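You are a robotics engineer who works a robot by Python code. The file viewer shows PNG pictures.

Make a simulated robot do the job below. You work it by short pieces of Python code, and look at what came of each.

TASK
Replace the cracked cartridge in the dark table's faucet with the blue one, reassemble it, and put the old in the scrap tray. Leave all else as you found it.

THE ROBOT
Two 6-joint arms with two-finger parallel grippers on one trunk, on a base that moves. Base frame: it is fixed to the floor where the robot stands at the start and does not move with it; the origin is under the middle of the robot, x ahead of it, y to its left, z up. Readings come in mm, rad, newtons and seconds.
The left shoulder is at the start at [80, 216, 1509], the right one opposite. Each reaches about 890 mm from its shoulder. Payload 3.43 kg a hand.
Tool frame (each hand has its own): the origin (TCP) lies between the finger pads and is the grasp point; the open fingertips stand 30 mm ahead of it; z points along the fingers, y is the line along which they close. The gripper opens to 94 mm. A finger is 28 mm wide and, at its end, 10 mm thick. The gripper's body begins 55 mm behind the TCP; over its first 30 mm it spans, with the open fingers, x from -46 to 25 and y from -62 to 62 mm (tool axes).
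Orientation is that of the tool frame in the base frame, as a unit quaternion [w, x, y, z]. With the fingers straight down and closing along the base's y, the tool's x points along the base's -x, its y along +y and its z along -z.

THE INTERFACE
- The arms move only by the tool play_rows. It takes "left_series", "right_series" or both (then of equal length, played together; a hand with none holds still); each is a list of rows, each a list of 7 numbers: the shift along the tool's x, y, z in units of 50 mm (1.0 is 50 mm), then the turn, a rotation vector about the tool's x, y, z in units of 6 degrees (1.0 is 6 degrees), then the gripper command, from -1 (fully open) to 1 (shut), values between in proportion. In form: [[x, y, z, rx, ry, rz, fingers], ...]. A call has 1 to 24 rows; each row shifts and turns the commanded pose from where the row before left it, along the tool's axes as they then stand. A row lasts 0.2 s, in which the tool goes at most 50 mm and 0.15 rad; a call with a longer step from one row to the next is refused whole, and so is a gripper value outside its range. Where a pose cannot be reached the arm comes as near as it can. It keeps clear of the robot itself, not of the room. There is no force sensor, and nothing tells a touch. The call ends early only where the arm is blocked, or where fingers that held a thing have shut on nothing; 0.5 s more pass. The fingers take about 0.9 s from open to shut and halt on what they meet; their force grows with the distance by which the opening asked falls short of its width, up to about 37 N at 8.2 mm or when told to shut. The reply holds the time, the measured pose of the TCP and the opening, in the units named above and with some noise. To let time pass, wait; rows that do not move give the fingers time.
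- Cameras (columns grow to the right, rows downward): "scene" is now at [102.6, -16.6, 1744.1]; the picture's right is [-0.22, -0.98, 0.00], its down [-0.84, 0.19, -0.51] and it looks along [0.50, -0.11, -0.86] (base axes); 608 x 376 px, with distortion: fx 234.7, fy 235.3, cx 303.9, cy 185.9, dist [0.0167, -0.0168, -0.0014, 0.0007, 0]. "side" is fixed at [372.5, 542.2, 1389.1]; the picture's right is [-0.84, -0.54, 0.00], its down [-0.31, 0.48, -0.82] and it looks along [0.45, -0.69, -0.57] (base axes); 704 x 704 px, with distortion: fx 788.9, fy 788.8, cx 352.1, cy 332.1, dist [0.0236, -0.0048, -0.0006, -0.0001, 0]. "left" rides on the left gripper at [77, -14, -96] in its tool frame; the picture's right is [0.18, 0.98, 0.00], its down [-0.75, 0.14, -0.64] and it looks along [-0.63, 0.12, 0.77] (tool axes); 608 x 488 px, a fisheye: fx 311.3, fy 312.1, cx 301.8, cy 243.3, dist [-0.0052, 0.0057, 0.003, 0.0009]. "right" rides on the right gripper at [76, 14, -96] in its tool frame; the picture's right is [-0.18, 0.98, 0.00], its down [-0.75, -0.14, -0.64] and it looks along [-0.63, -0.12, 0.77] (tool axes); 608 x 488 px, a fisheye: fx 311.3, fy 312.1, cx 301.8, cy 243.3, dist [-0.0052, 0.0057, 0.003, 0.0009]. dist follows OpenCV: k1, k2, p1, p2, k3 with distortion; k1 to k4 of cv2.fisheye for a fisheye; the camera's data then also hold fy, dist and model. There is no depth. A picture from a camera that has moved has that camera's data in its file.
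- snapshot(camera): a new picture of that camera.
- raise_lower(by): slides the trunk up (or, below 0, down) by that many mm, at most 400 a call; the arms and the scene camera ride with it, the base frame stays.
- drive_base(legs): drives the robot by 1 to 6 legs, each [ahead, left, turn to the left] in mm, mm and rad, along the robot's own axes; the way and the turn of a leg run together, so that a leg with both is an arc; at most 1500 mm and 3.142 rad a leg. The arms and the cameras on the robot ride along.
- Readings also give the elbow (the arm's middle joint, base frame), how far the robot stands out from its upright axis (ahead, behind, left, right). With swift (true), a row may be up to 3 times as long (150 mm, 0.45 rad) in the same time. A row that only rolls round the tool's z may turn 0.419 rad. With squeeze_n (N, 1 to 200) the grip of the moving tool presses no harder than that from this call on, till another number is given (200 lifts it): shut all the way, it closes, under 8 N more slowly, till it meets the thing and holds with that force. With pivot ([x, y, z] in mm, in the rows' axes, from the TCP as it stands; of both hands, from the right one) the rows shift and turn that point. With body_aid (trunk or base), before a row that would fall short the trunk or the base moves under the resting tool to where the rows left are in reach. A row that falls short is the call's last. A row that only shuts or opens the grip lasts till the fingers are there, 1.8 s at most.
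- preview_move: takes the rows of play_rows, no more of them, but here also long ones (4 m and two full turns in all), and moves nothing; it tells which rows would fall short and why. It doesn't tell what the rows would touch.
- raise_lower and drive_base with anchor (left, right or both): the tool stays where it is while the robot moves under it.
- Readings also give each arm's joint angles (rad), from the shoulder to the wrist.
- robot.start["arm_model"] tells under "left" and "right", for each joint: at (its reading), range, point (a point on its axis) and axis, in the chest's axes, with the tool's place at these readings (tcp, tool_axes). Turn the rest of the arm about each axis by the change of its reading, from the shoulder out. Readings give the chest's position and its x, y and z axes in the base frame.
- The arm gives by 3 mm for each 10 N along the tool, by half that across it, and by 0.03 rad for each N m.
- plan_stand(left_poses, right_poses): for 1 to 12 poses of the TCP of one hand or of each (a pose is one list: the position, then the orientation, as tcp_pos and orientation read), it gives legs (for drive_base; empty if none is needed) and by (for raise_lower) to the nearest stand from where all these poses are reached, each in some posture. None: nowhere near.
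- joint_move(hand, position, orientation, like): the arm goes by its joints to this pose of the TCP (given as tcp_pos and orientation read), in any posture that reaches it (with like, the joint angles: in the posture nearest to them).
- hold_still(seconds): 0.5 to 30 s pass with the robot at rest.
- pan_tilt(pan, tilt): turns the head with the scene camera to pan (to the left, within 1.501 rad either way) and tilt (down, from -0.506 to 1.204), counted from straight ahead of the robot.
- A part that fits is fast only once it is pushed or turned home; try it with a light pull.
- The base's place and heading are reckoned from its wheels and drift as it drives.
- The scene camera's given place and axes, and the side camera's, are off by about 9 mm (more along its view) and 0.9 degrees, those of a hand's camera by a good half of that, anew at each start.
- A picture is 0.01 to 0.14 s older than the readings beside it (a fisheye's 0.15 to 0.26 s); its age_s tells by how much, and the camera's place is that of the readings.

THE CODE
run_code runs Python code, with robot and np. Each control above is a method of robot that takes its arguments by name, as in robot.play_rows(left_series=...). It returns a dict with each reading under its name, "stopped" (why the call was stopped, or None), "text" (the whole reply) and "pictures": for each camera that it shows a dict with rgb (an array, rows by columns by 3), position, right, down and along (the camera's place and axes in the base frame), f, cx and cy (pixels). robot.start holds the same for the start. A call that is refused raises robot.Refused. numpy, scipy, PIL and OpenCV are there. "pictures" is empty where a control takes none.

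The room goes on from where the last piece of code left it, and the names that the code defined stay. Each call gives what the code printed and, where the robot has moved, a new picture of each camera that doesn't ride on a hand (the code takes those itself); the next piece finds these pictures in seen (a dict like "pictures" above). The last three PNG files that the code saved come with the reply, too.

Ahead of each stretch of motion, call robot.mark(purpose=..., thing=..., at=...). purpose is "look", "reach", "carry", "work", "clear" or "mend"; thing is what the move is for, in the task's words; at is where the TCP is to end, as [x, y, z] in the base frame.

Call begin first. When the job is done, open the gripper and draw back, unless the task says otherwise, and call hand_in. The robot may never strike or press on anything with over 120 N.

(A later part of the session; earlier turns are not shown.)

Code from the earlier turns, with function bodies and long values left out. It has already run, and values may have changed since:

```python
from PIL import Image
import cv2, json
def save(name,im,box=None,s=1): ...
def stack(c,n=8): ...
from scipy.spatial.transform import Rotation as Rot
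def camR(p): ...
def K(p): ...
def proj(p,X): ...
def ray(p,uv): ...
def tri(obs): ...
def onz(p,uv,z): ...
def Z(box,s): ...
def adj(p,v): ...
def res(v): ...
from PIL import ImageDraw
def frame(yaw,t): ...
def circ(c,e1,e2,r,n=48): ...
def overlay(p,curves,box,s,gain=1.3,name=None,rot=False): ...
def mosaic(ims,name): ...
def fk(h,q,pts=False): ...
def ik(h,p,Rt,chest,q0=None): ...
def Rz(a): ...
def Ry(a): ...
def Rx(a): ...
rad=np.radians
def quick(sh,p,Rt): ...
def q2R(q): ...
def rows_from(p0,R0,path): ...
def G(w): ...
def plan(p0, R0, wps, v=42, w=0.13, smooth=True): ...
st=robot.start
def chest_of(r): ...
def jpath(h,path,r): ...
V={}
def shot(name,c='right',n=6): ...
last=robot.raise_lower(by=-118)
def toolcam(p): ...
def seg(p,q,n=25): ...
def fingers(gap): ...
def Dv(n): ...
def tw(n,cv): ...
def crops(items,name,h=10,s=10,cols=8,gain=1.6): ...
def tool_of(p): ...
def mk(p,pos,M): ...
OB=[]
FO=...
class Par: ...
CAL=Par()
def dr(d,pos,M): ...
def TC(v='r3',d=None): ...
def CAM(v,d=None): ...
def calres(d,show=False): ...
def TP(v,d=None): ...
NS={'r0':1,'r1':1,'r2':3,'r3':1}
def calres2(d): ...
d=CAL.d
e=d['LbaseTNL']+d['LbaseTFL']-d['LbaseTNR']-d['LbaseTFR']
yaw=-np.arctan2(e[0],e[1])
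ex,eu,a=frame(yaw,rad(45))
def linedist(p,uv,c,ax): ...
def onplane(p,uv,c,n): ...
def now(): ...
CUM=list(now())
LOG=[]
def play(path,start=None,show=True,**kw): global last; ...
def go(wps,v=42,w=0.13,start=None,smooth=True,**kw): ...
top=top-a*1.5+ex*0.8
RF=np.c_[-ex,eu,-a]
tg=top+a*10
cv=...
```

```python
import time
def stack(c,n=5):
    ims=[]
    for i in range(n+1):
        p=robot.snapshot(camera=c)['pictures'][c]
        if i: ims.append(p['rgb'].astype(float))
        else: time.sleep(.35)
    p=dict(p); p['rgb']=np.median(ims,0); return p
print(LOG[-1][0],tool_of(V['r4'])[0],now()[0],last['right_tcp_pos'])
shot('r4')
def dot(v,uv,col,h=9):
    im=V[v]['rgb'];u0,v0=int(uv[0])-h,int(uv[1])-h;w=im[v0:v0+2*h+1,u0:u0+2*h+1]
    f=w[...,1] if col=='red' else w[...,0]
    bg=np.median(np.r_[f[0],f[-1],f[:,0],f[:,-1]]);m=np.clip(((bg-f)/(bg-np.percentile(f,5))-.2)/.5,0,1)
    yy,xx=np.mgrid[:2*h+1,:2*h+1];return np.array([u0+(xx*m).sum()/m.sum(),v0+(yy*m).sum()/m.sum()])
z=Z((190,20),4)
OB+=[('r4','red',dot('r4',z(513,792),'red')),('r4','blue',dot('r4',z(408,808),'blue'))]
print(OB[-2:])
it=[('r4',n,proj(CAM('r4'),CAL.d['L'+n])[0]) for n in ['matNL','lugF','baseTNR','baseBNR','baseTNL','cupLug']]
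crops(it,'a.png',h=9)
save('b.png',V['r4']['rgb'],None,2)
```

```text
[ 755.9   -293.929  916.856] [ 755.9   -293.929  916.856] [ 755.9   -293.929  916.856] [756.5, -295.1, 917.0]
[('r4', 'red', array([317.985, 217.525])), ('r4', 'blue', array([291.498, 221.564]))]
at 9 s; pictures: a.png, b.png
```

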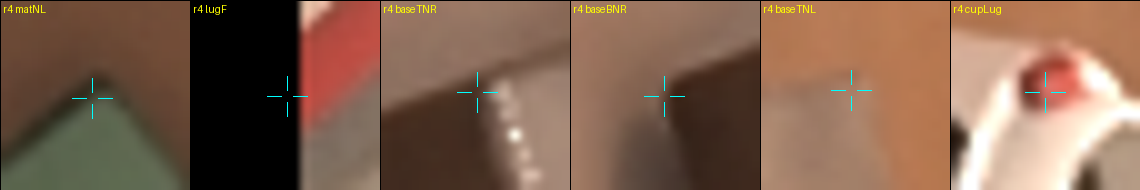

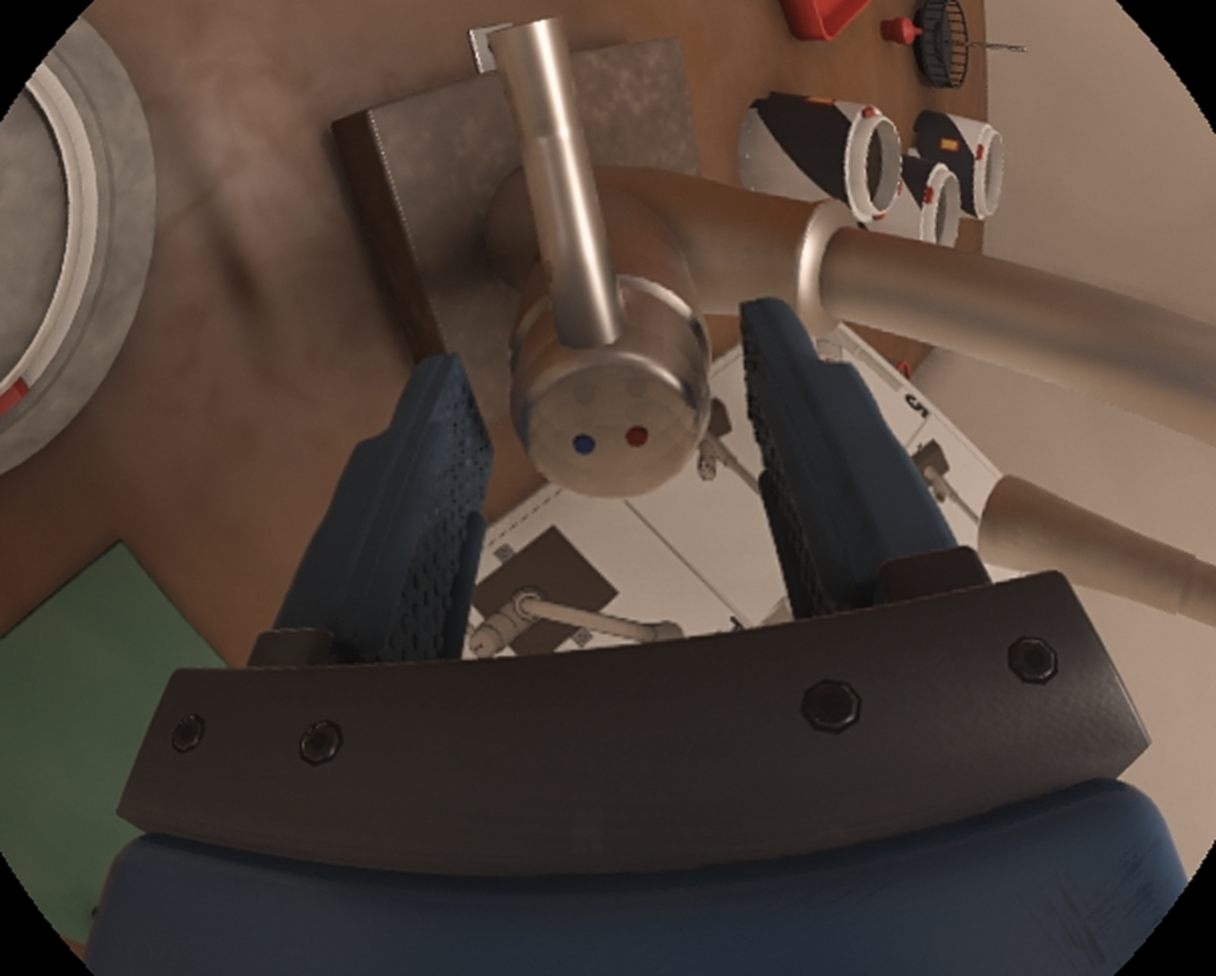

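```python
for (v,n,uv),dl in zip(it,[(1.0,-2.0),None,(1.5,-1.7),(0.1,-1.4),(1.0,-2.0),(0.9,-1.0)]):
    if dl: OB.append((v,n,uv+dl))
def meas(v):
    t,Rt=tool_of(V[v]); return (t+V[v]['tp'])/2,Rot.from_matrix([Rt,V[v]['tR']]).mean().as_matrix()
MS={}
def TP(v,d=None):
    d=d or CAL.d
    if v not in MS: MS[v]=meas(v)
    t,Rt=MS[v]
    if 'n'+v in d: t=t+d['n'+v][:3];Rt=Rot.from_rotvec(d['n'+v][3:]).as_matrix()@Rt
    return dr(d,t,Rt) if v in('r0','r1') else (t,Rt)
NS.update(r0=1.3,r1=1.3,r2=2,r3=1.3,r4=1.3);CAL.d['nr4']=np.zeros(6)
z=Z((390,170),7)
FO.append(('d4','r4',58.1,1,1,z(401,497)))
print(CAL.fit(calres2,loss='soft_l1'))
for k in ['cr','zt','fe','fz','Lred','Lblue','nr0','nr1','nr2','nr3','nr4','LmatNL']: print(k,np.round(CAL.d[k],4),np.round(CAL.sd[k],4))
d=CAL.d; e=d['LbaseTNL']+d['LbaseTFL']-d['LbaseTNR']-d['LbaseTFR']; print(np.degrees(-np.arctan2(e[0],e[1])))
t,Rt=TP('r4');print(t,tg,Rt.T@((d['Lred']+d['Lblue'])/2-t),np.degrees(Rot.from_matrix(RF.T@Rt).as_rotvec()))
print(Rt.T@(d['Lred']-d['Lblue']))
tp_=(d['Lred']+d['Lblue'])/2
cv=[circ(tp_+a*s,ex,eu,r) for s,r in [(-1,16.5),(-5,19),(-22,20.5),(-26,23),(-58,23)]]+[tp_+np.outer(np.arange(-130,10,3),a)]
overlay(CAM('r4'),cv,(220,80,390,280),6,1.5,'a.png');overlay(CAM('d4'),cv+[t+c@Rt.T for c in fingers(60)],(390,170,520,335),7,1.5,'b.png')
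```

```text
50.50820987381495
cr [-8.747 -1.407  8.506  0.001 -0.002  0.002] [0.559 0.292 0.929 0.001 0.003 0.002]
zt 739.4203 1.3668
fe 1.1132 0.2767
fz 29.7898 0.5535
Lred [ 756.373 -285.281  915.487] [0.932 0.982 1.165]
Lblue [ 755.857 -292.566  908.554] [0.955 0.965 1.249]
nr0 [ 0.362  0.035 -0.055 -0.002 -0.003 -0.002] [0.832 0.742 0.728 0.002 0.003 0.002]
nr1 [-0.762 -0.195  0.034 -0.001  0.002  0.001] [1.017 0.762 0.623 0.002 0.003 0.002]
nr2 [ 1.016 -3.09  -0.224  0.001  0.003 -0.001] [0.788 0.803 0.752 0.002 0.002 0.003]
nr3 [-0.474  0.327  0.337 -0.    -0.001  0.002] [0.622 0.612 0.532 0.002 0.002 0.002]
nr4 [ 0.118  0.18  -0.086 -0.002 -0.001 -0.001] [0.614 0.608 0.586 0.002 0.002 0.002]
LmatNL [ 784.775 -406.328  742.594] [0.945 1.048 1.49 ]
-2.9354927548547427
[ 756.318 -294.335  916.842] [ 757.235 -295.071  917.43 ] [0.494 0.437 7.221] [ 0.255  0.02  -0.127]
[-0.141 10.067  0.217]
at 9 s; pictures: a.png, b.png
```

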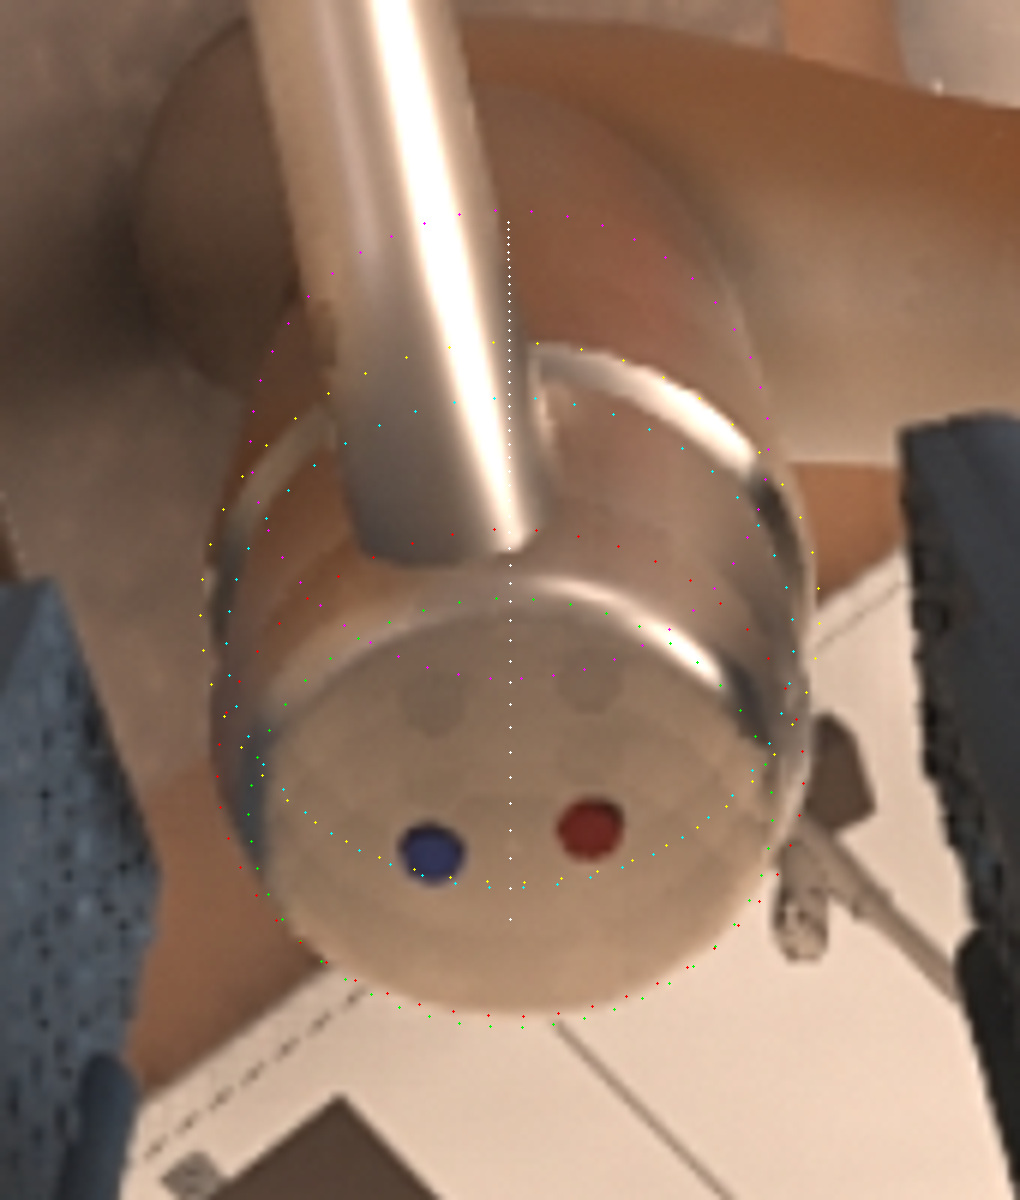

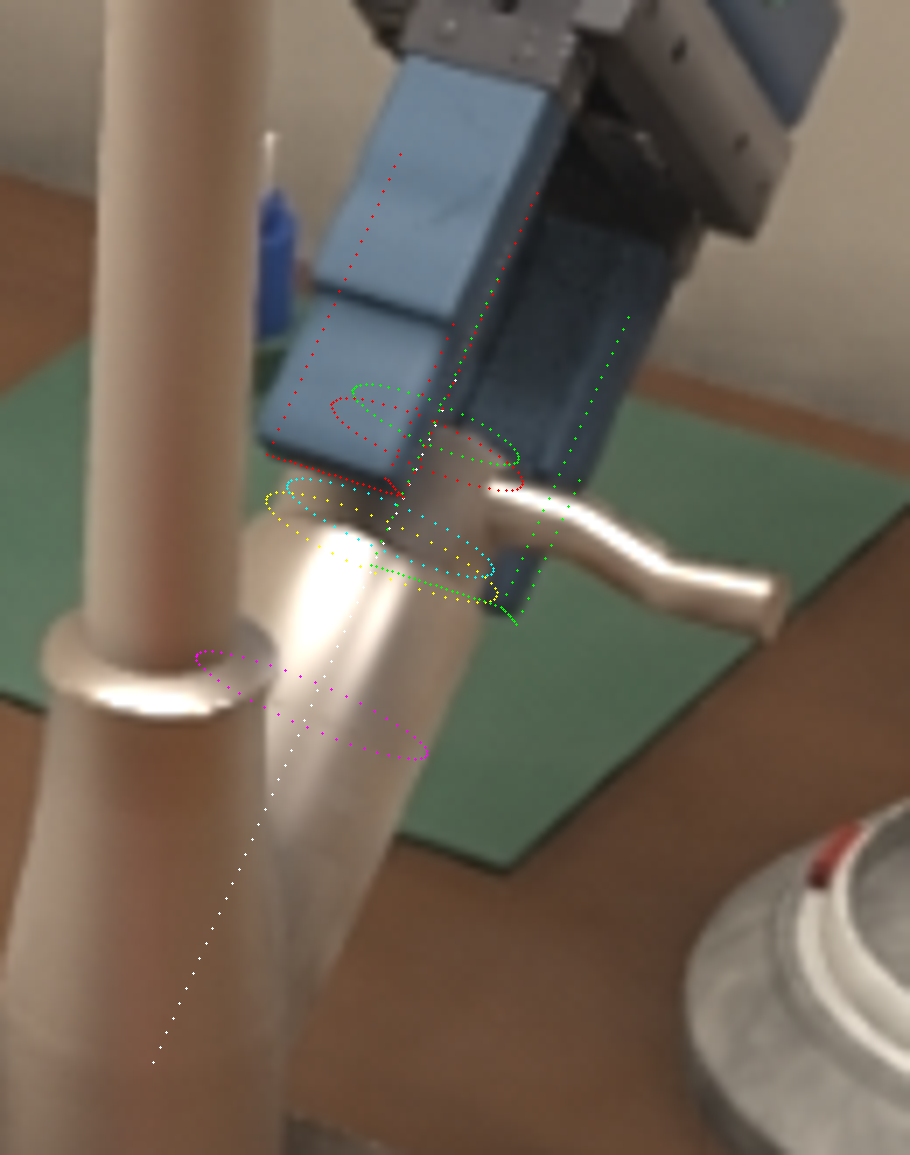

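```python
CUM[:]=[t.copy(),Rt.copy()]
yaw=rad(-2.95); ex,eu,a=frame(yaw,rad(45)); RF=np.c_[-ex,eu,-a]
top=tp_-a*1.0+ex*.3
def A(s): return top+a*s
def go(wps,v=42,w=0.13,smooth=True,**kw):
    s=(CUM[0].copy(),CUM[1].copy()); return play(plan(*s,wps,v,w,smooth),start=s,**kw)
def rowsgo(path,**kw): return play(path,start=(CUM[0].copy(),CUM[1].copy()),**kw)
def grip(g,**kw): return rowsgo([(CUM[0].copy(),CUM[1].copy(),g)],**kw)
def rows_from(p0,R0,path):
    rows=[];p=np.array(p0,float);Rm=R0
    for (p1,R1,g) in path:
        rows.append([round(float(x),6) for x in np.r_[Rm.T@(p1-p)/50,Rot.from_matrix(Rm.T@R1).as_rotvec()/rad(6),g]]); p=p1;Rm=R1
    return rows
sH=10.
rowsgo([(A(sH),RF,G(50)),(A(sH),RF,1)])
shot('r5')
robot.mark(purpose='work',thing='faucet handle',at=A(sH+45).tolist())
rowsgo([(A(sH+s),RF,1) for s in (2,5,9,14,20,28,38,45)])
shot('r6');shot('d6','side')
mosaic([overlay(CAM('r5'),[],(200,0,410,300),3.5,1.5),overlay(CAM('r6'),[],(200,0,410,300),3.5,1.5)],'a.png');overlay(CAM('d6'),[],(390,150,540,335),6,1.5,'b.png')
```

```text
t=10.7 n=2 pos [ 756.3 -295.   920. ] err(tool) [-0.2  1.3 -1. ] deg [-0.27 -0.11 -0.02] | vs cum [-0.2  1.3 -1. ] [-0.27 -0.11 -0.02] gap 40.3 q [0.307, 0.157, 0.0, 1.609, 0.801, -1.721, 0.126] chest [210.0, -219.3, 1391.5]
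STOPPED stopped in row 7 (right hand): the held thing left the tool; the commanded pose is now the measured one
t=12.5 n=8 pos [ 753.9 -320.5  944.4] err(tool) [0.9 0.5 8.7] deg [-0.11 -0.09  0.04] | vs cum [0.9 0.5 8.7] [-0.11 -0.09  0.04] gap 5.2 q [0.368, 0.168, 0.0, 1.679, 0.815, -1.819, 0.143] chest [209.6, -219.4, 1391.5]
at 13 s; pictures: scene, side, a.png, b.png
```

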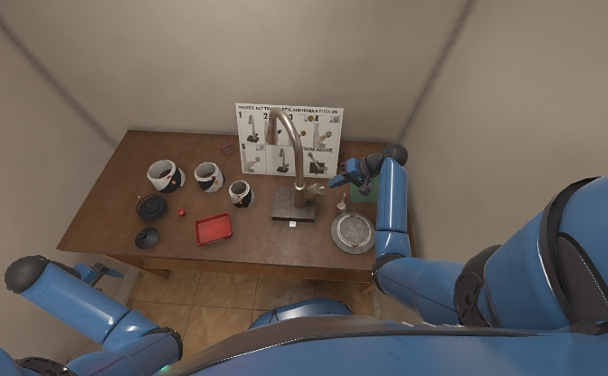

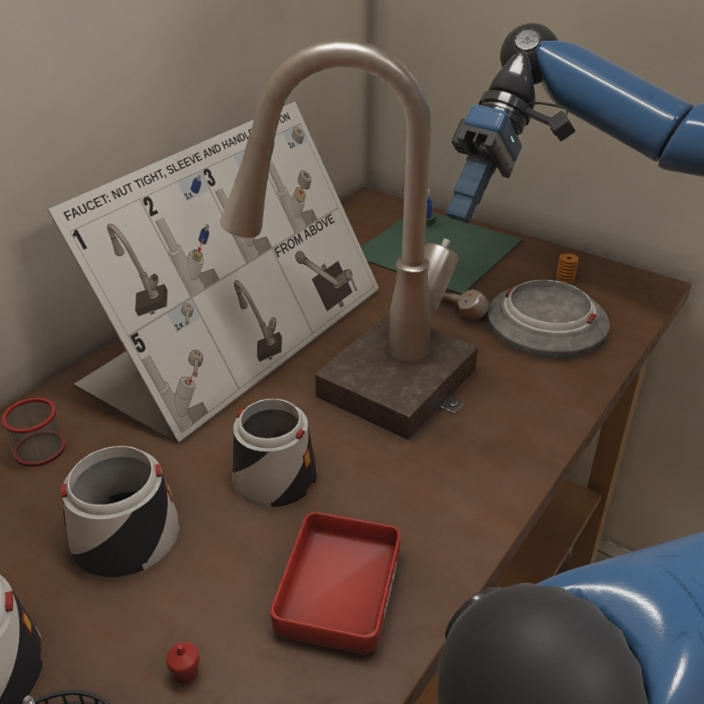

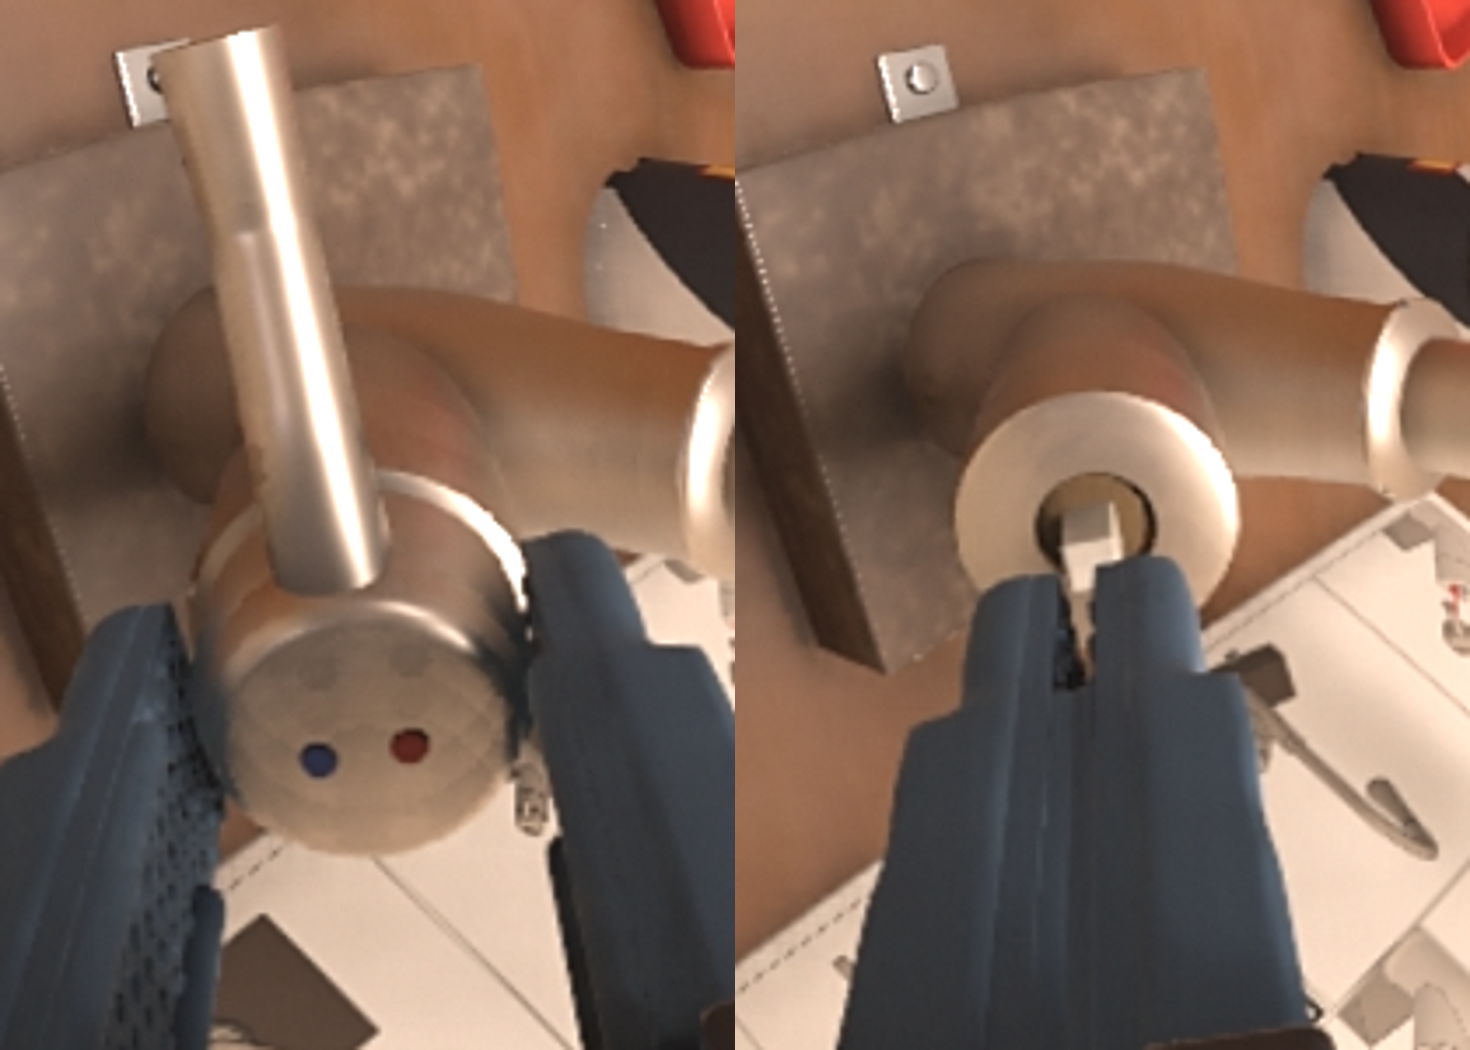

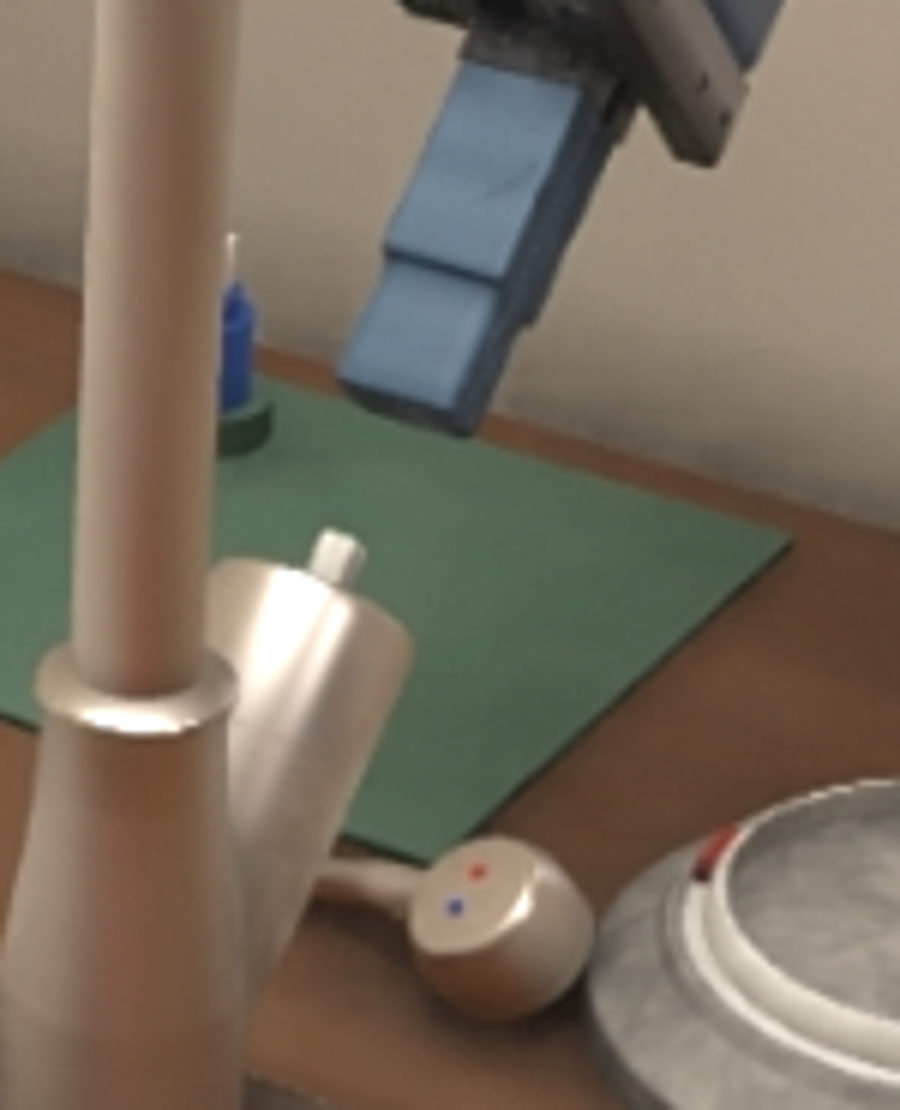

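```python
print(last['text'])
shot('r7');shot('d7','side');shot('s7','scene')
print(np.abs(V['d7']['rgb']-V['d6']['rgb'])[270:340,430:500].max())
save('a.png',V['r7']['rgb'],None,2)
overlay(CAM('r7'),[],(20,80,180,260),7,1.6,'b.png')
mosaic([overlay(CAM('d7'),[],(430,270,510,340),11,1.6),overlay(CAM('s7'),[],(320,180,370,235),14,1.6)],'c.png')
```

```text
clock: 12.5
left_tcp_pos: [410.4, 362.7, 905.7]
left_orientation: [-0.001, -0.536, 0.844, -0.001]
left_finger_gap: 93.9
left_joint angles: [0.88, 0.131, 0.0, 1.787, -0.002, -1.922, 0.019]
left_elbow: [273.9, 83.8, 1037.8]
right_tcp_pos: [754.6, -320.9, 945.5]
right_orientation: [0.01, 0.025, 0.923, 0.384]
right_finger_gap: 5.2
right_joint angles: [0.368, 0.168, 0.0, 1.679, 0.815, -1.819, 0.143]
right_elbow: [438.0, -422.6, 1037.7]
right joints allow a turn about the tool's z of: [2.793, -3.142]
trunk travel left (down, up): [-722.0, 118.0]
robot x, y, heading: [211.3, -218.0, 0.231]
stands out: [542.0, 381.0, 574.0, 424.0]
chest position: [209.6, -219.4, 1391.5]
chest axes: [[0.9728, 0.2318, -0.0002], [-0.2318, 0.9728, 0.0], [0.0002, 0.0001, 1.0]]
head pan, tilt: [-0.223, 1.033]
stopped in row 7 (right hand): the held thing left the tool; the commanded pose is now the measured one
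2.0
at 13 s; pictures: a.png, b.png, c.png
```

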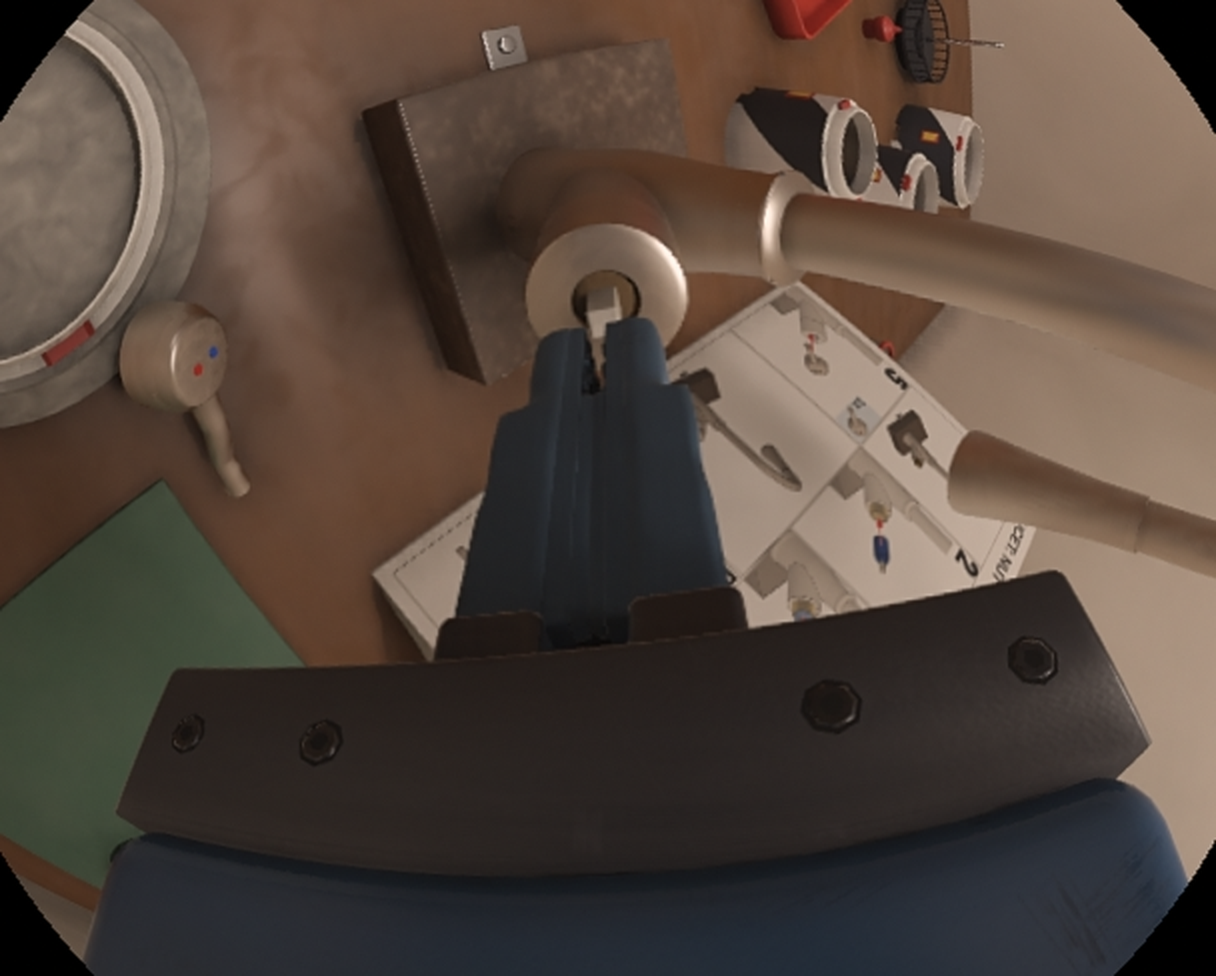

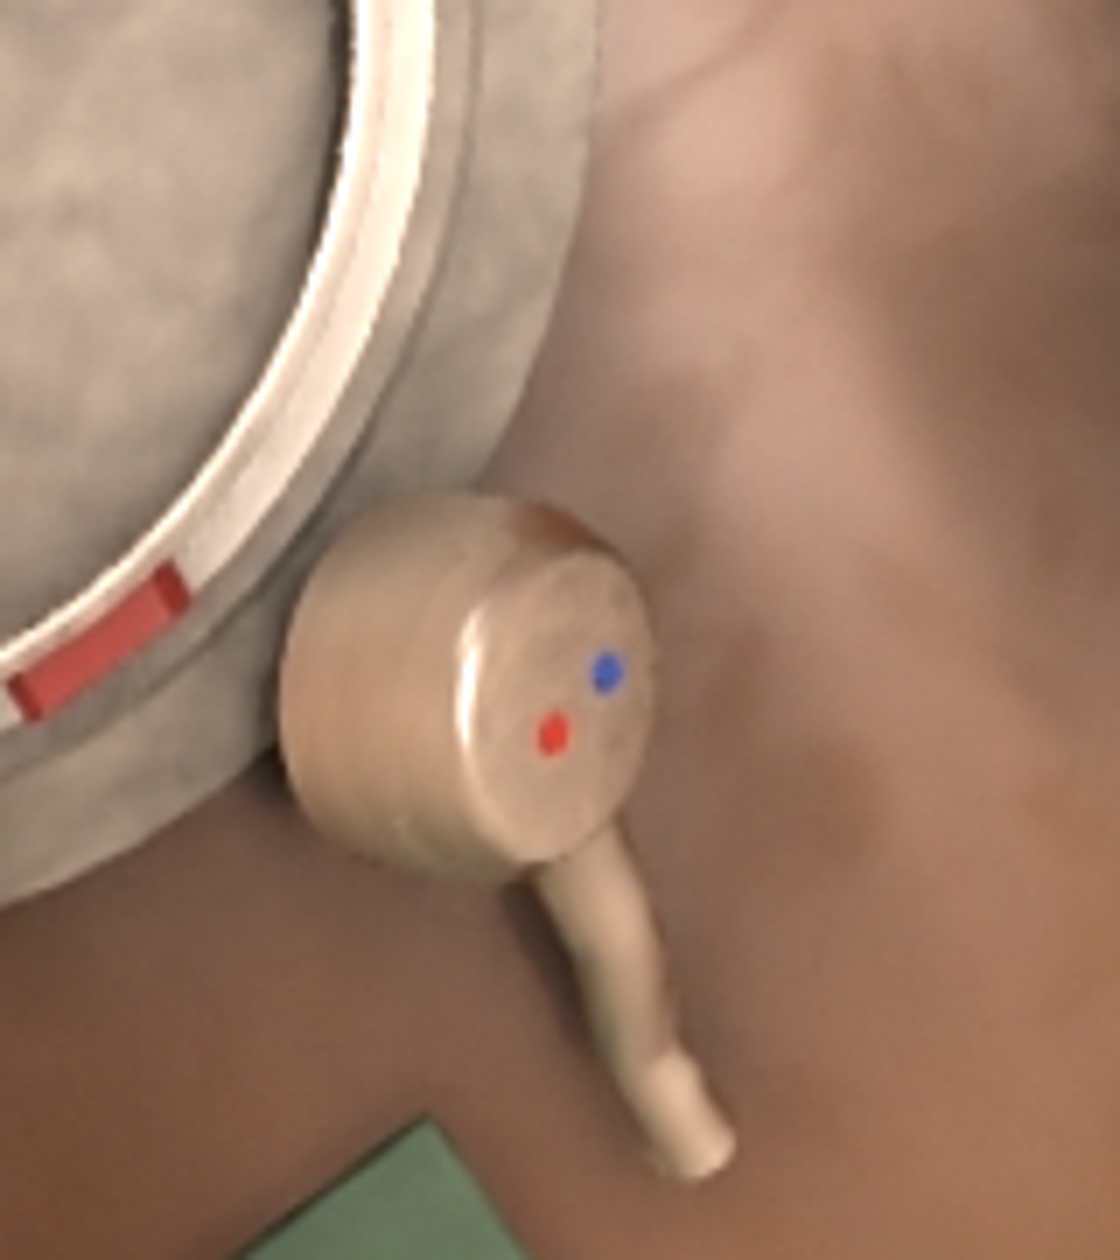

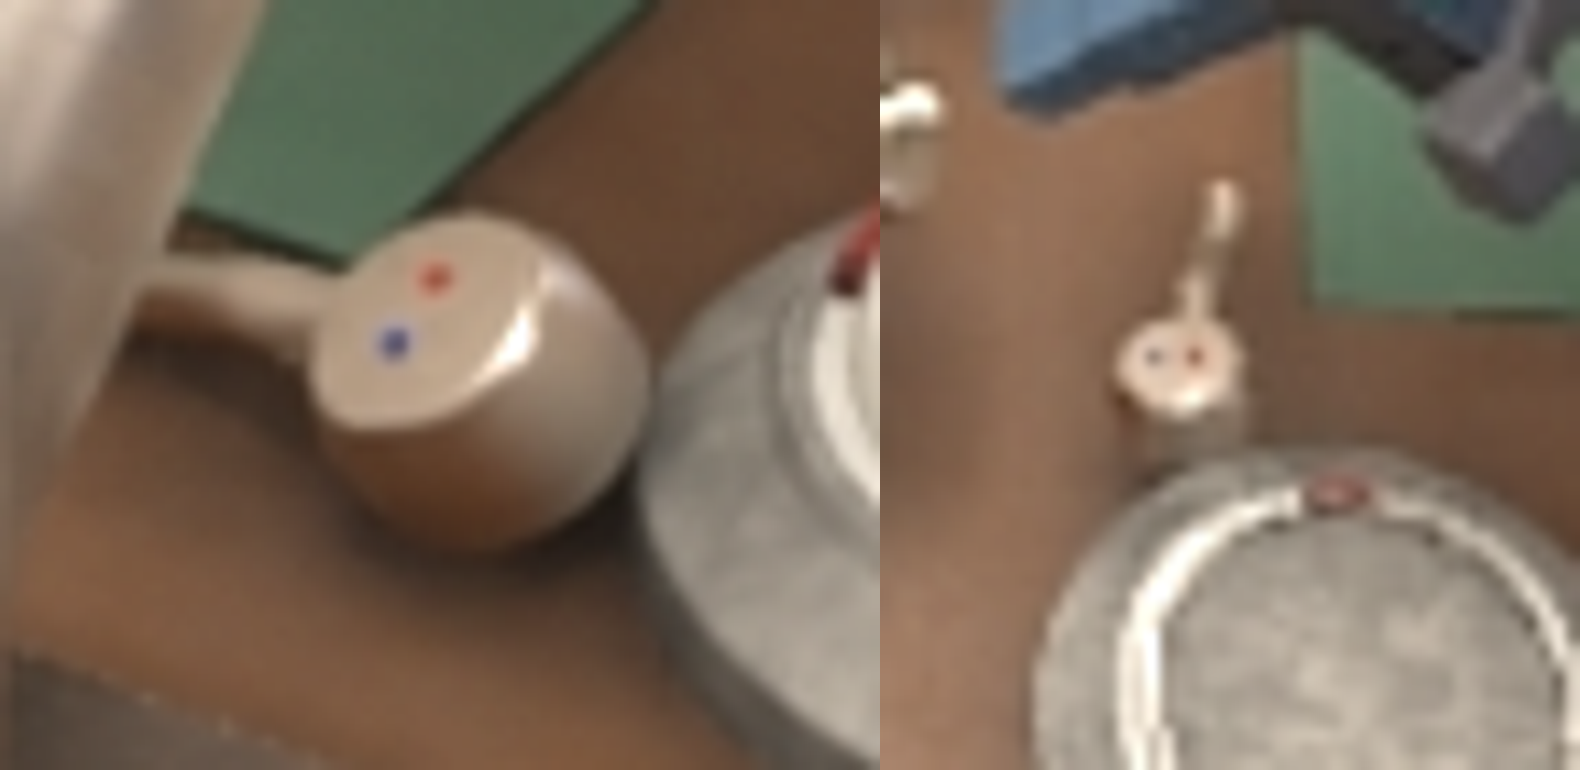

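```python
CUM[:]=list(meas('r7'))
it=[]
for v in ['r0','r1','r4','r5','r7']:
    g=V[v]['gap']
    for sx,sy in [(1,-1),(-1,-1),(1,1),(-1,1)]:
        it.append((v,f'{g} {sx} {sy}',proj(TC(v),[sx*CAL.d['fw'],sy*(g/2+CAL.d['fe']),CAL.d['fz']])[0]))
crops(it,'a.png',h=14,s=9,cols=4,gain=2.2)
overlay(TC('r5'),fingers(40.3),(200,120,420,300),6,2.2,'b.png')
cv=[circ(top+a*s,ex,eu,r) for s,r in [(-24,21.5),(-24,9),(-26,22.7),(-58,23)]]+[top+np.outer(np.arange(-130,10,3),a)]
mosaic([overlay(CAM('r7'),cv,(250,70,360,190),8,1.5),overlay(CAM('d7'),cv,(415,230,475,320),11,1.5)],'c.png')
```

```text
at 13 s; pictures: a.png, b.png, c.png
```

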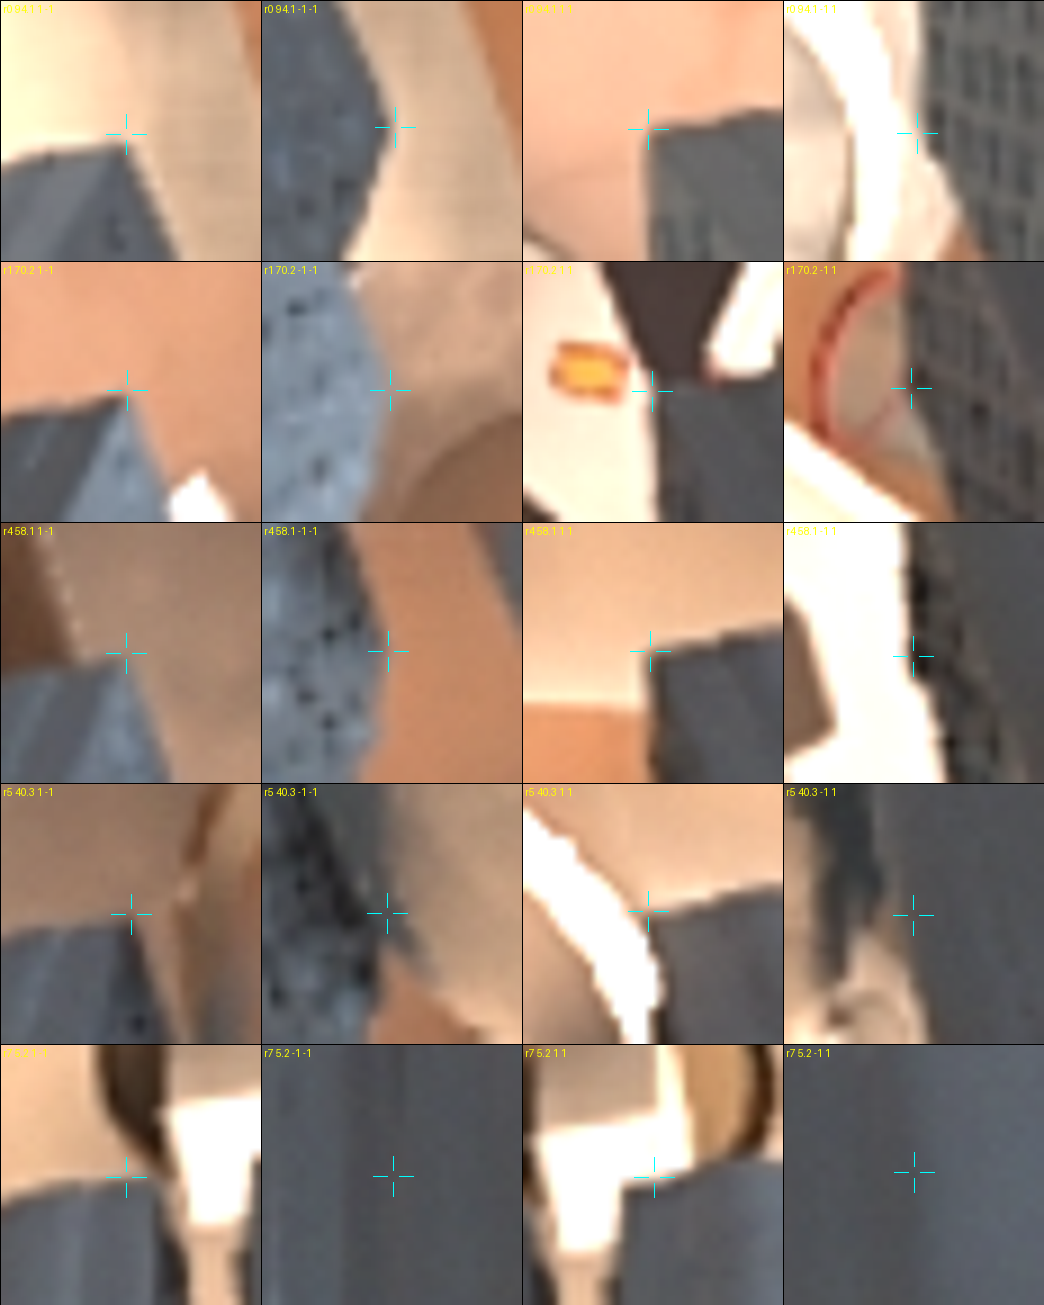

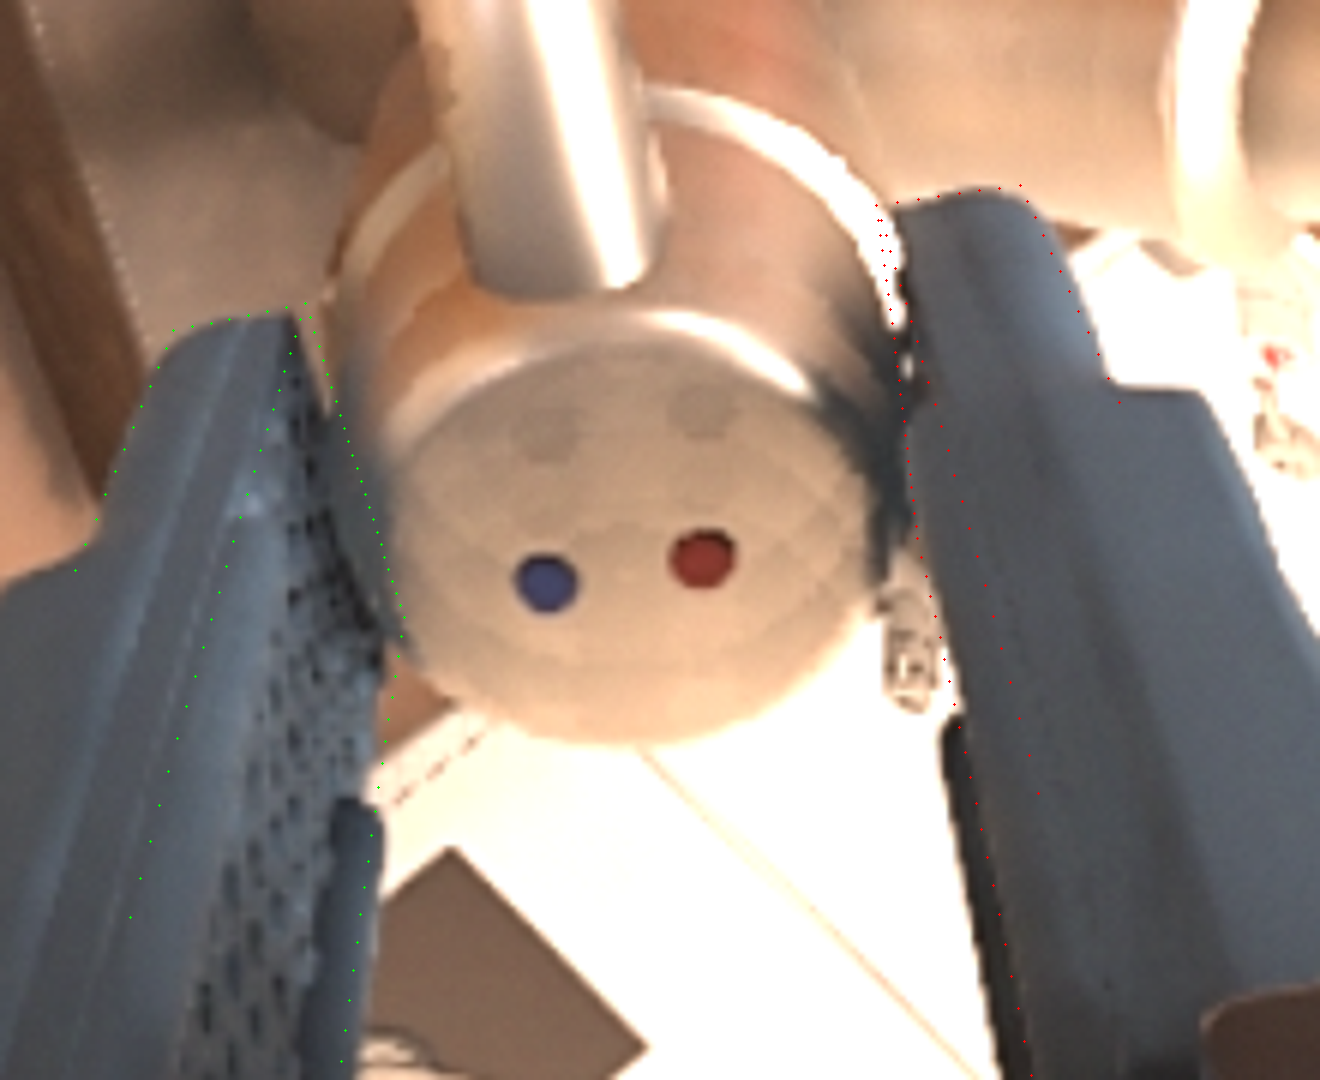

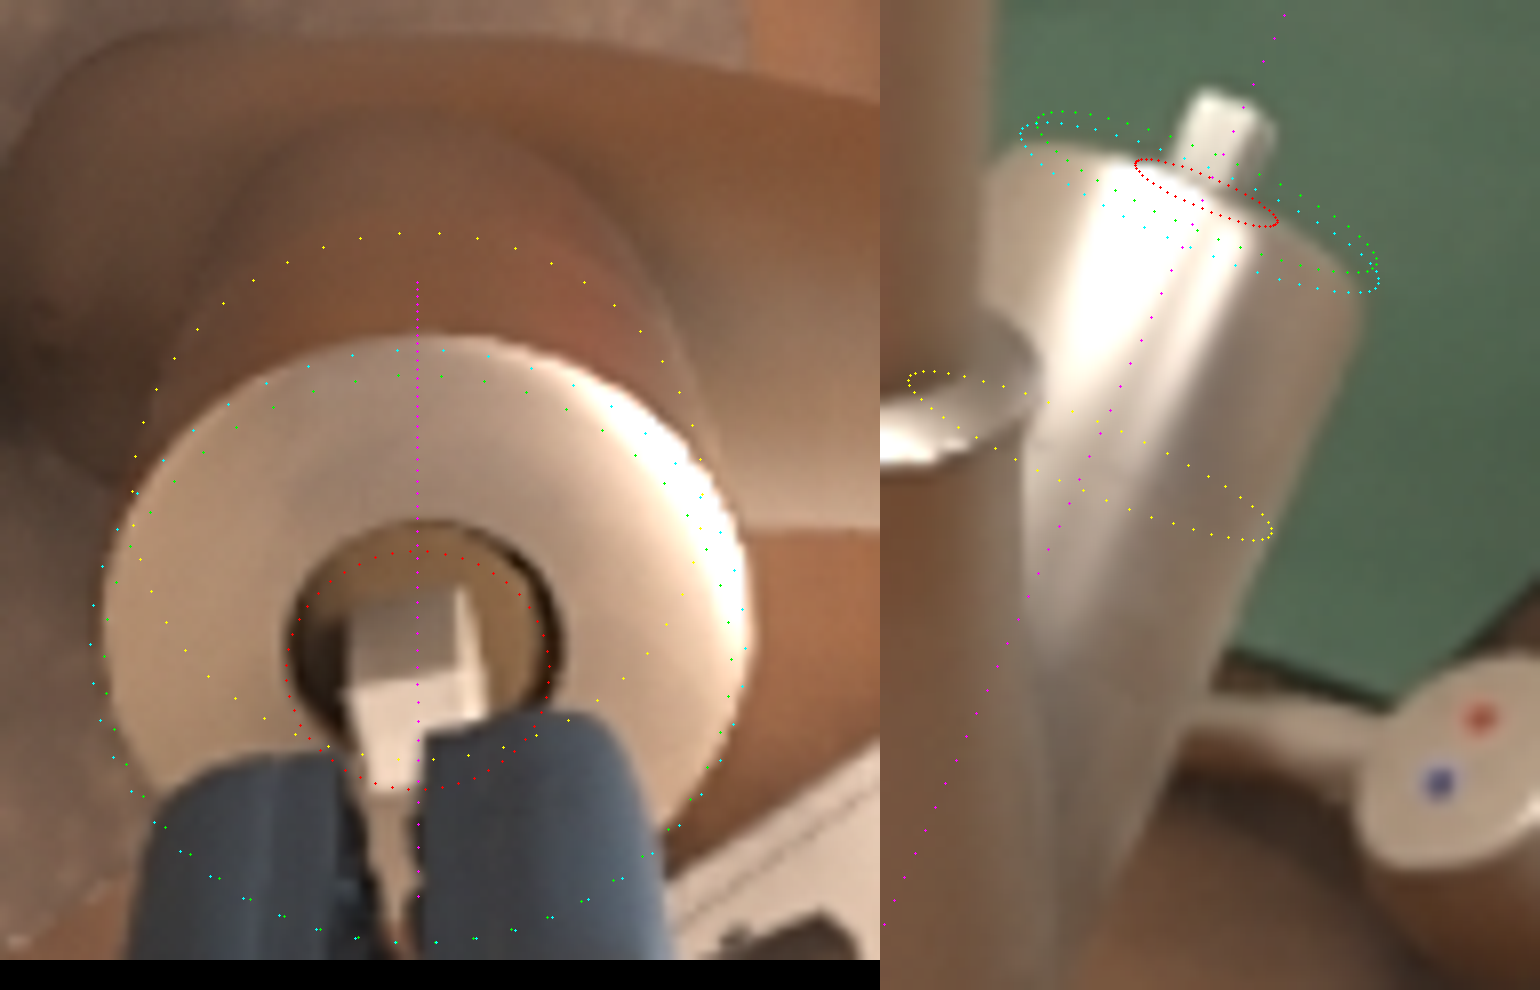

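```python
def ortho(p,c,e1,e2,r1,r2,s=10,gain=1.5,grid=10):
    u=np.arange(r1[0],r1[1],1/s);v=np.arange(r2[1],r2[0],-1/s);U,W=np.meshgrid(u,v)
    uv=proj(p,c+np.outer(U.ravel(),e1)+np.outer(W.ravel(),e2)).astype(np.float32).reshape(len(v),len(u),2)
    im=cv2.remap(p['rgb'].astype(np.float32),uv[...,0],uv[...,1],cv2.INTER_CUBIC)
    im=Image.fromarray(np.clip(im*gain,0,255).astype(np.uint8));d=ImageDraw.Draw(im)
    if grid:
        for x in np.arange(np.ceil(r1[0]/grid)*grid,r1[1],grid):
            d.text(((x-r1[0])*s,0),f'{x:g}',fill='yellow')
            for y in np.arange(np.ceil(r2[0]/grid)*grid,r2[1],grid):
                X,Y=(x-r1[0])*s,(r2[1]-y)*s;d.line([X-4,Y,X+4,Y],fill='cyan');d.line([X,Y-4,X,Y+4],fill='cyan');d.text((0,Y),f'{y:g}',fill='yellow')
    return im
def unwrap(p,r,srange,name=None):
    c=p['position']-top;c=c-a*(c@a);c/=np.linalg.norm(c);b=np.cross(a,c)
    th=np.linspace(-1.1,1.1,330);ss=np.arange(srange[1],srange[0],-.1);T,Sx=np.meshgrid(th,ss)
    X=top+np.outer(Sx.ravel(),a)+r*(np.outer(np.cos(T.ravel()),c)+np.outer(np.sin(T.ravel()),b))
    uv=proj(p,X).astype(np.float32).reshape(len(ss),len(th),2)
    im=cv2.remap(np.log(p['rgb'].mean(2)+1).astype(np.float32),uv[...,0],uv[...,1],cv2.INTER_CUBIC)
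    im=im-cv2.GaussianBlur(im,(1,0),sigmaX=.01,sigmaY=30)
    im=Image.fromarray(np.clip(128+im*2500,0,255).astype(np.uint8)).convert('RGB');d=ImageDraw.Draw(im)
    for s in range(srange[0],srange[1],5): d.text((0,(srange[1]-s)*10-5),str(s)+' --',fill='red')
    return im
mosaic([unwrap(CAM(v),23,(-90,-15)) for v in ['d7','d3','l0','r1']],'a.png')
mosaic([overlay(CAM('r3'),[],(225,245,285,300),13,1.6),overlay(CAM('r7'),[],(370,200,480,320),7,1.6)],'b.png')
```

```text
at 13 s; pictures: a.png, b.png
```

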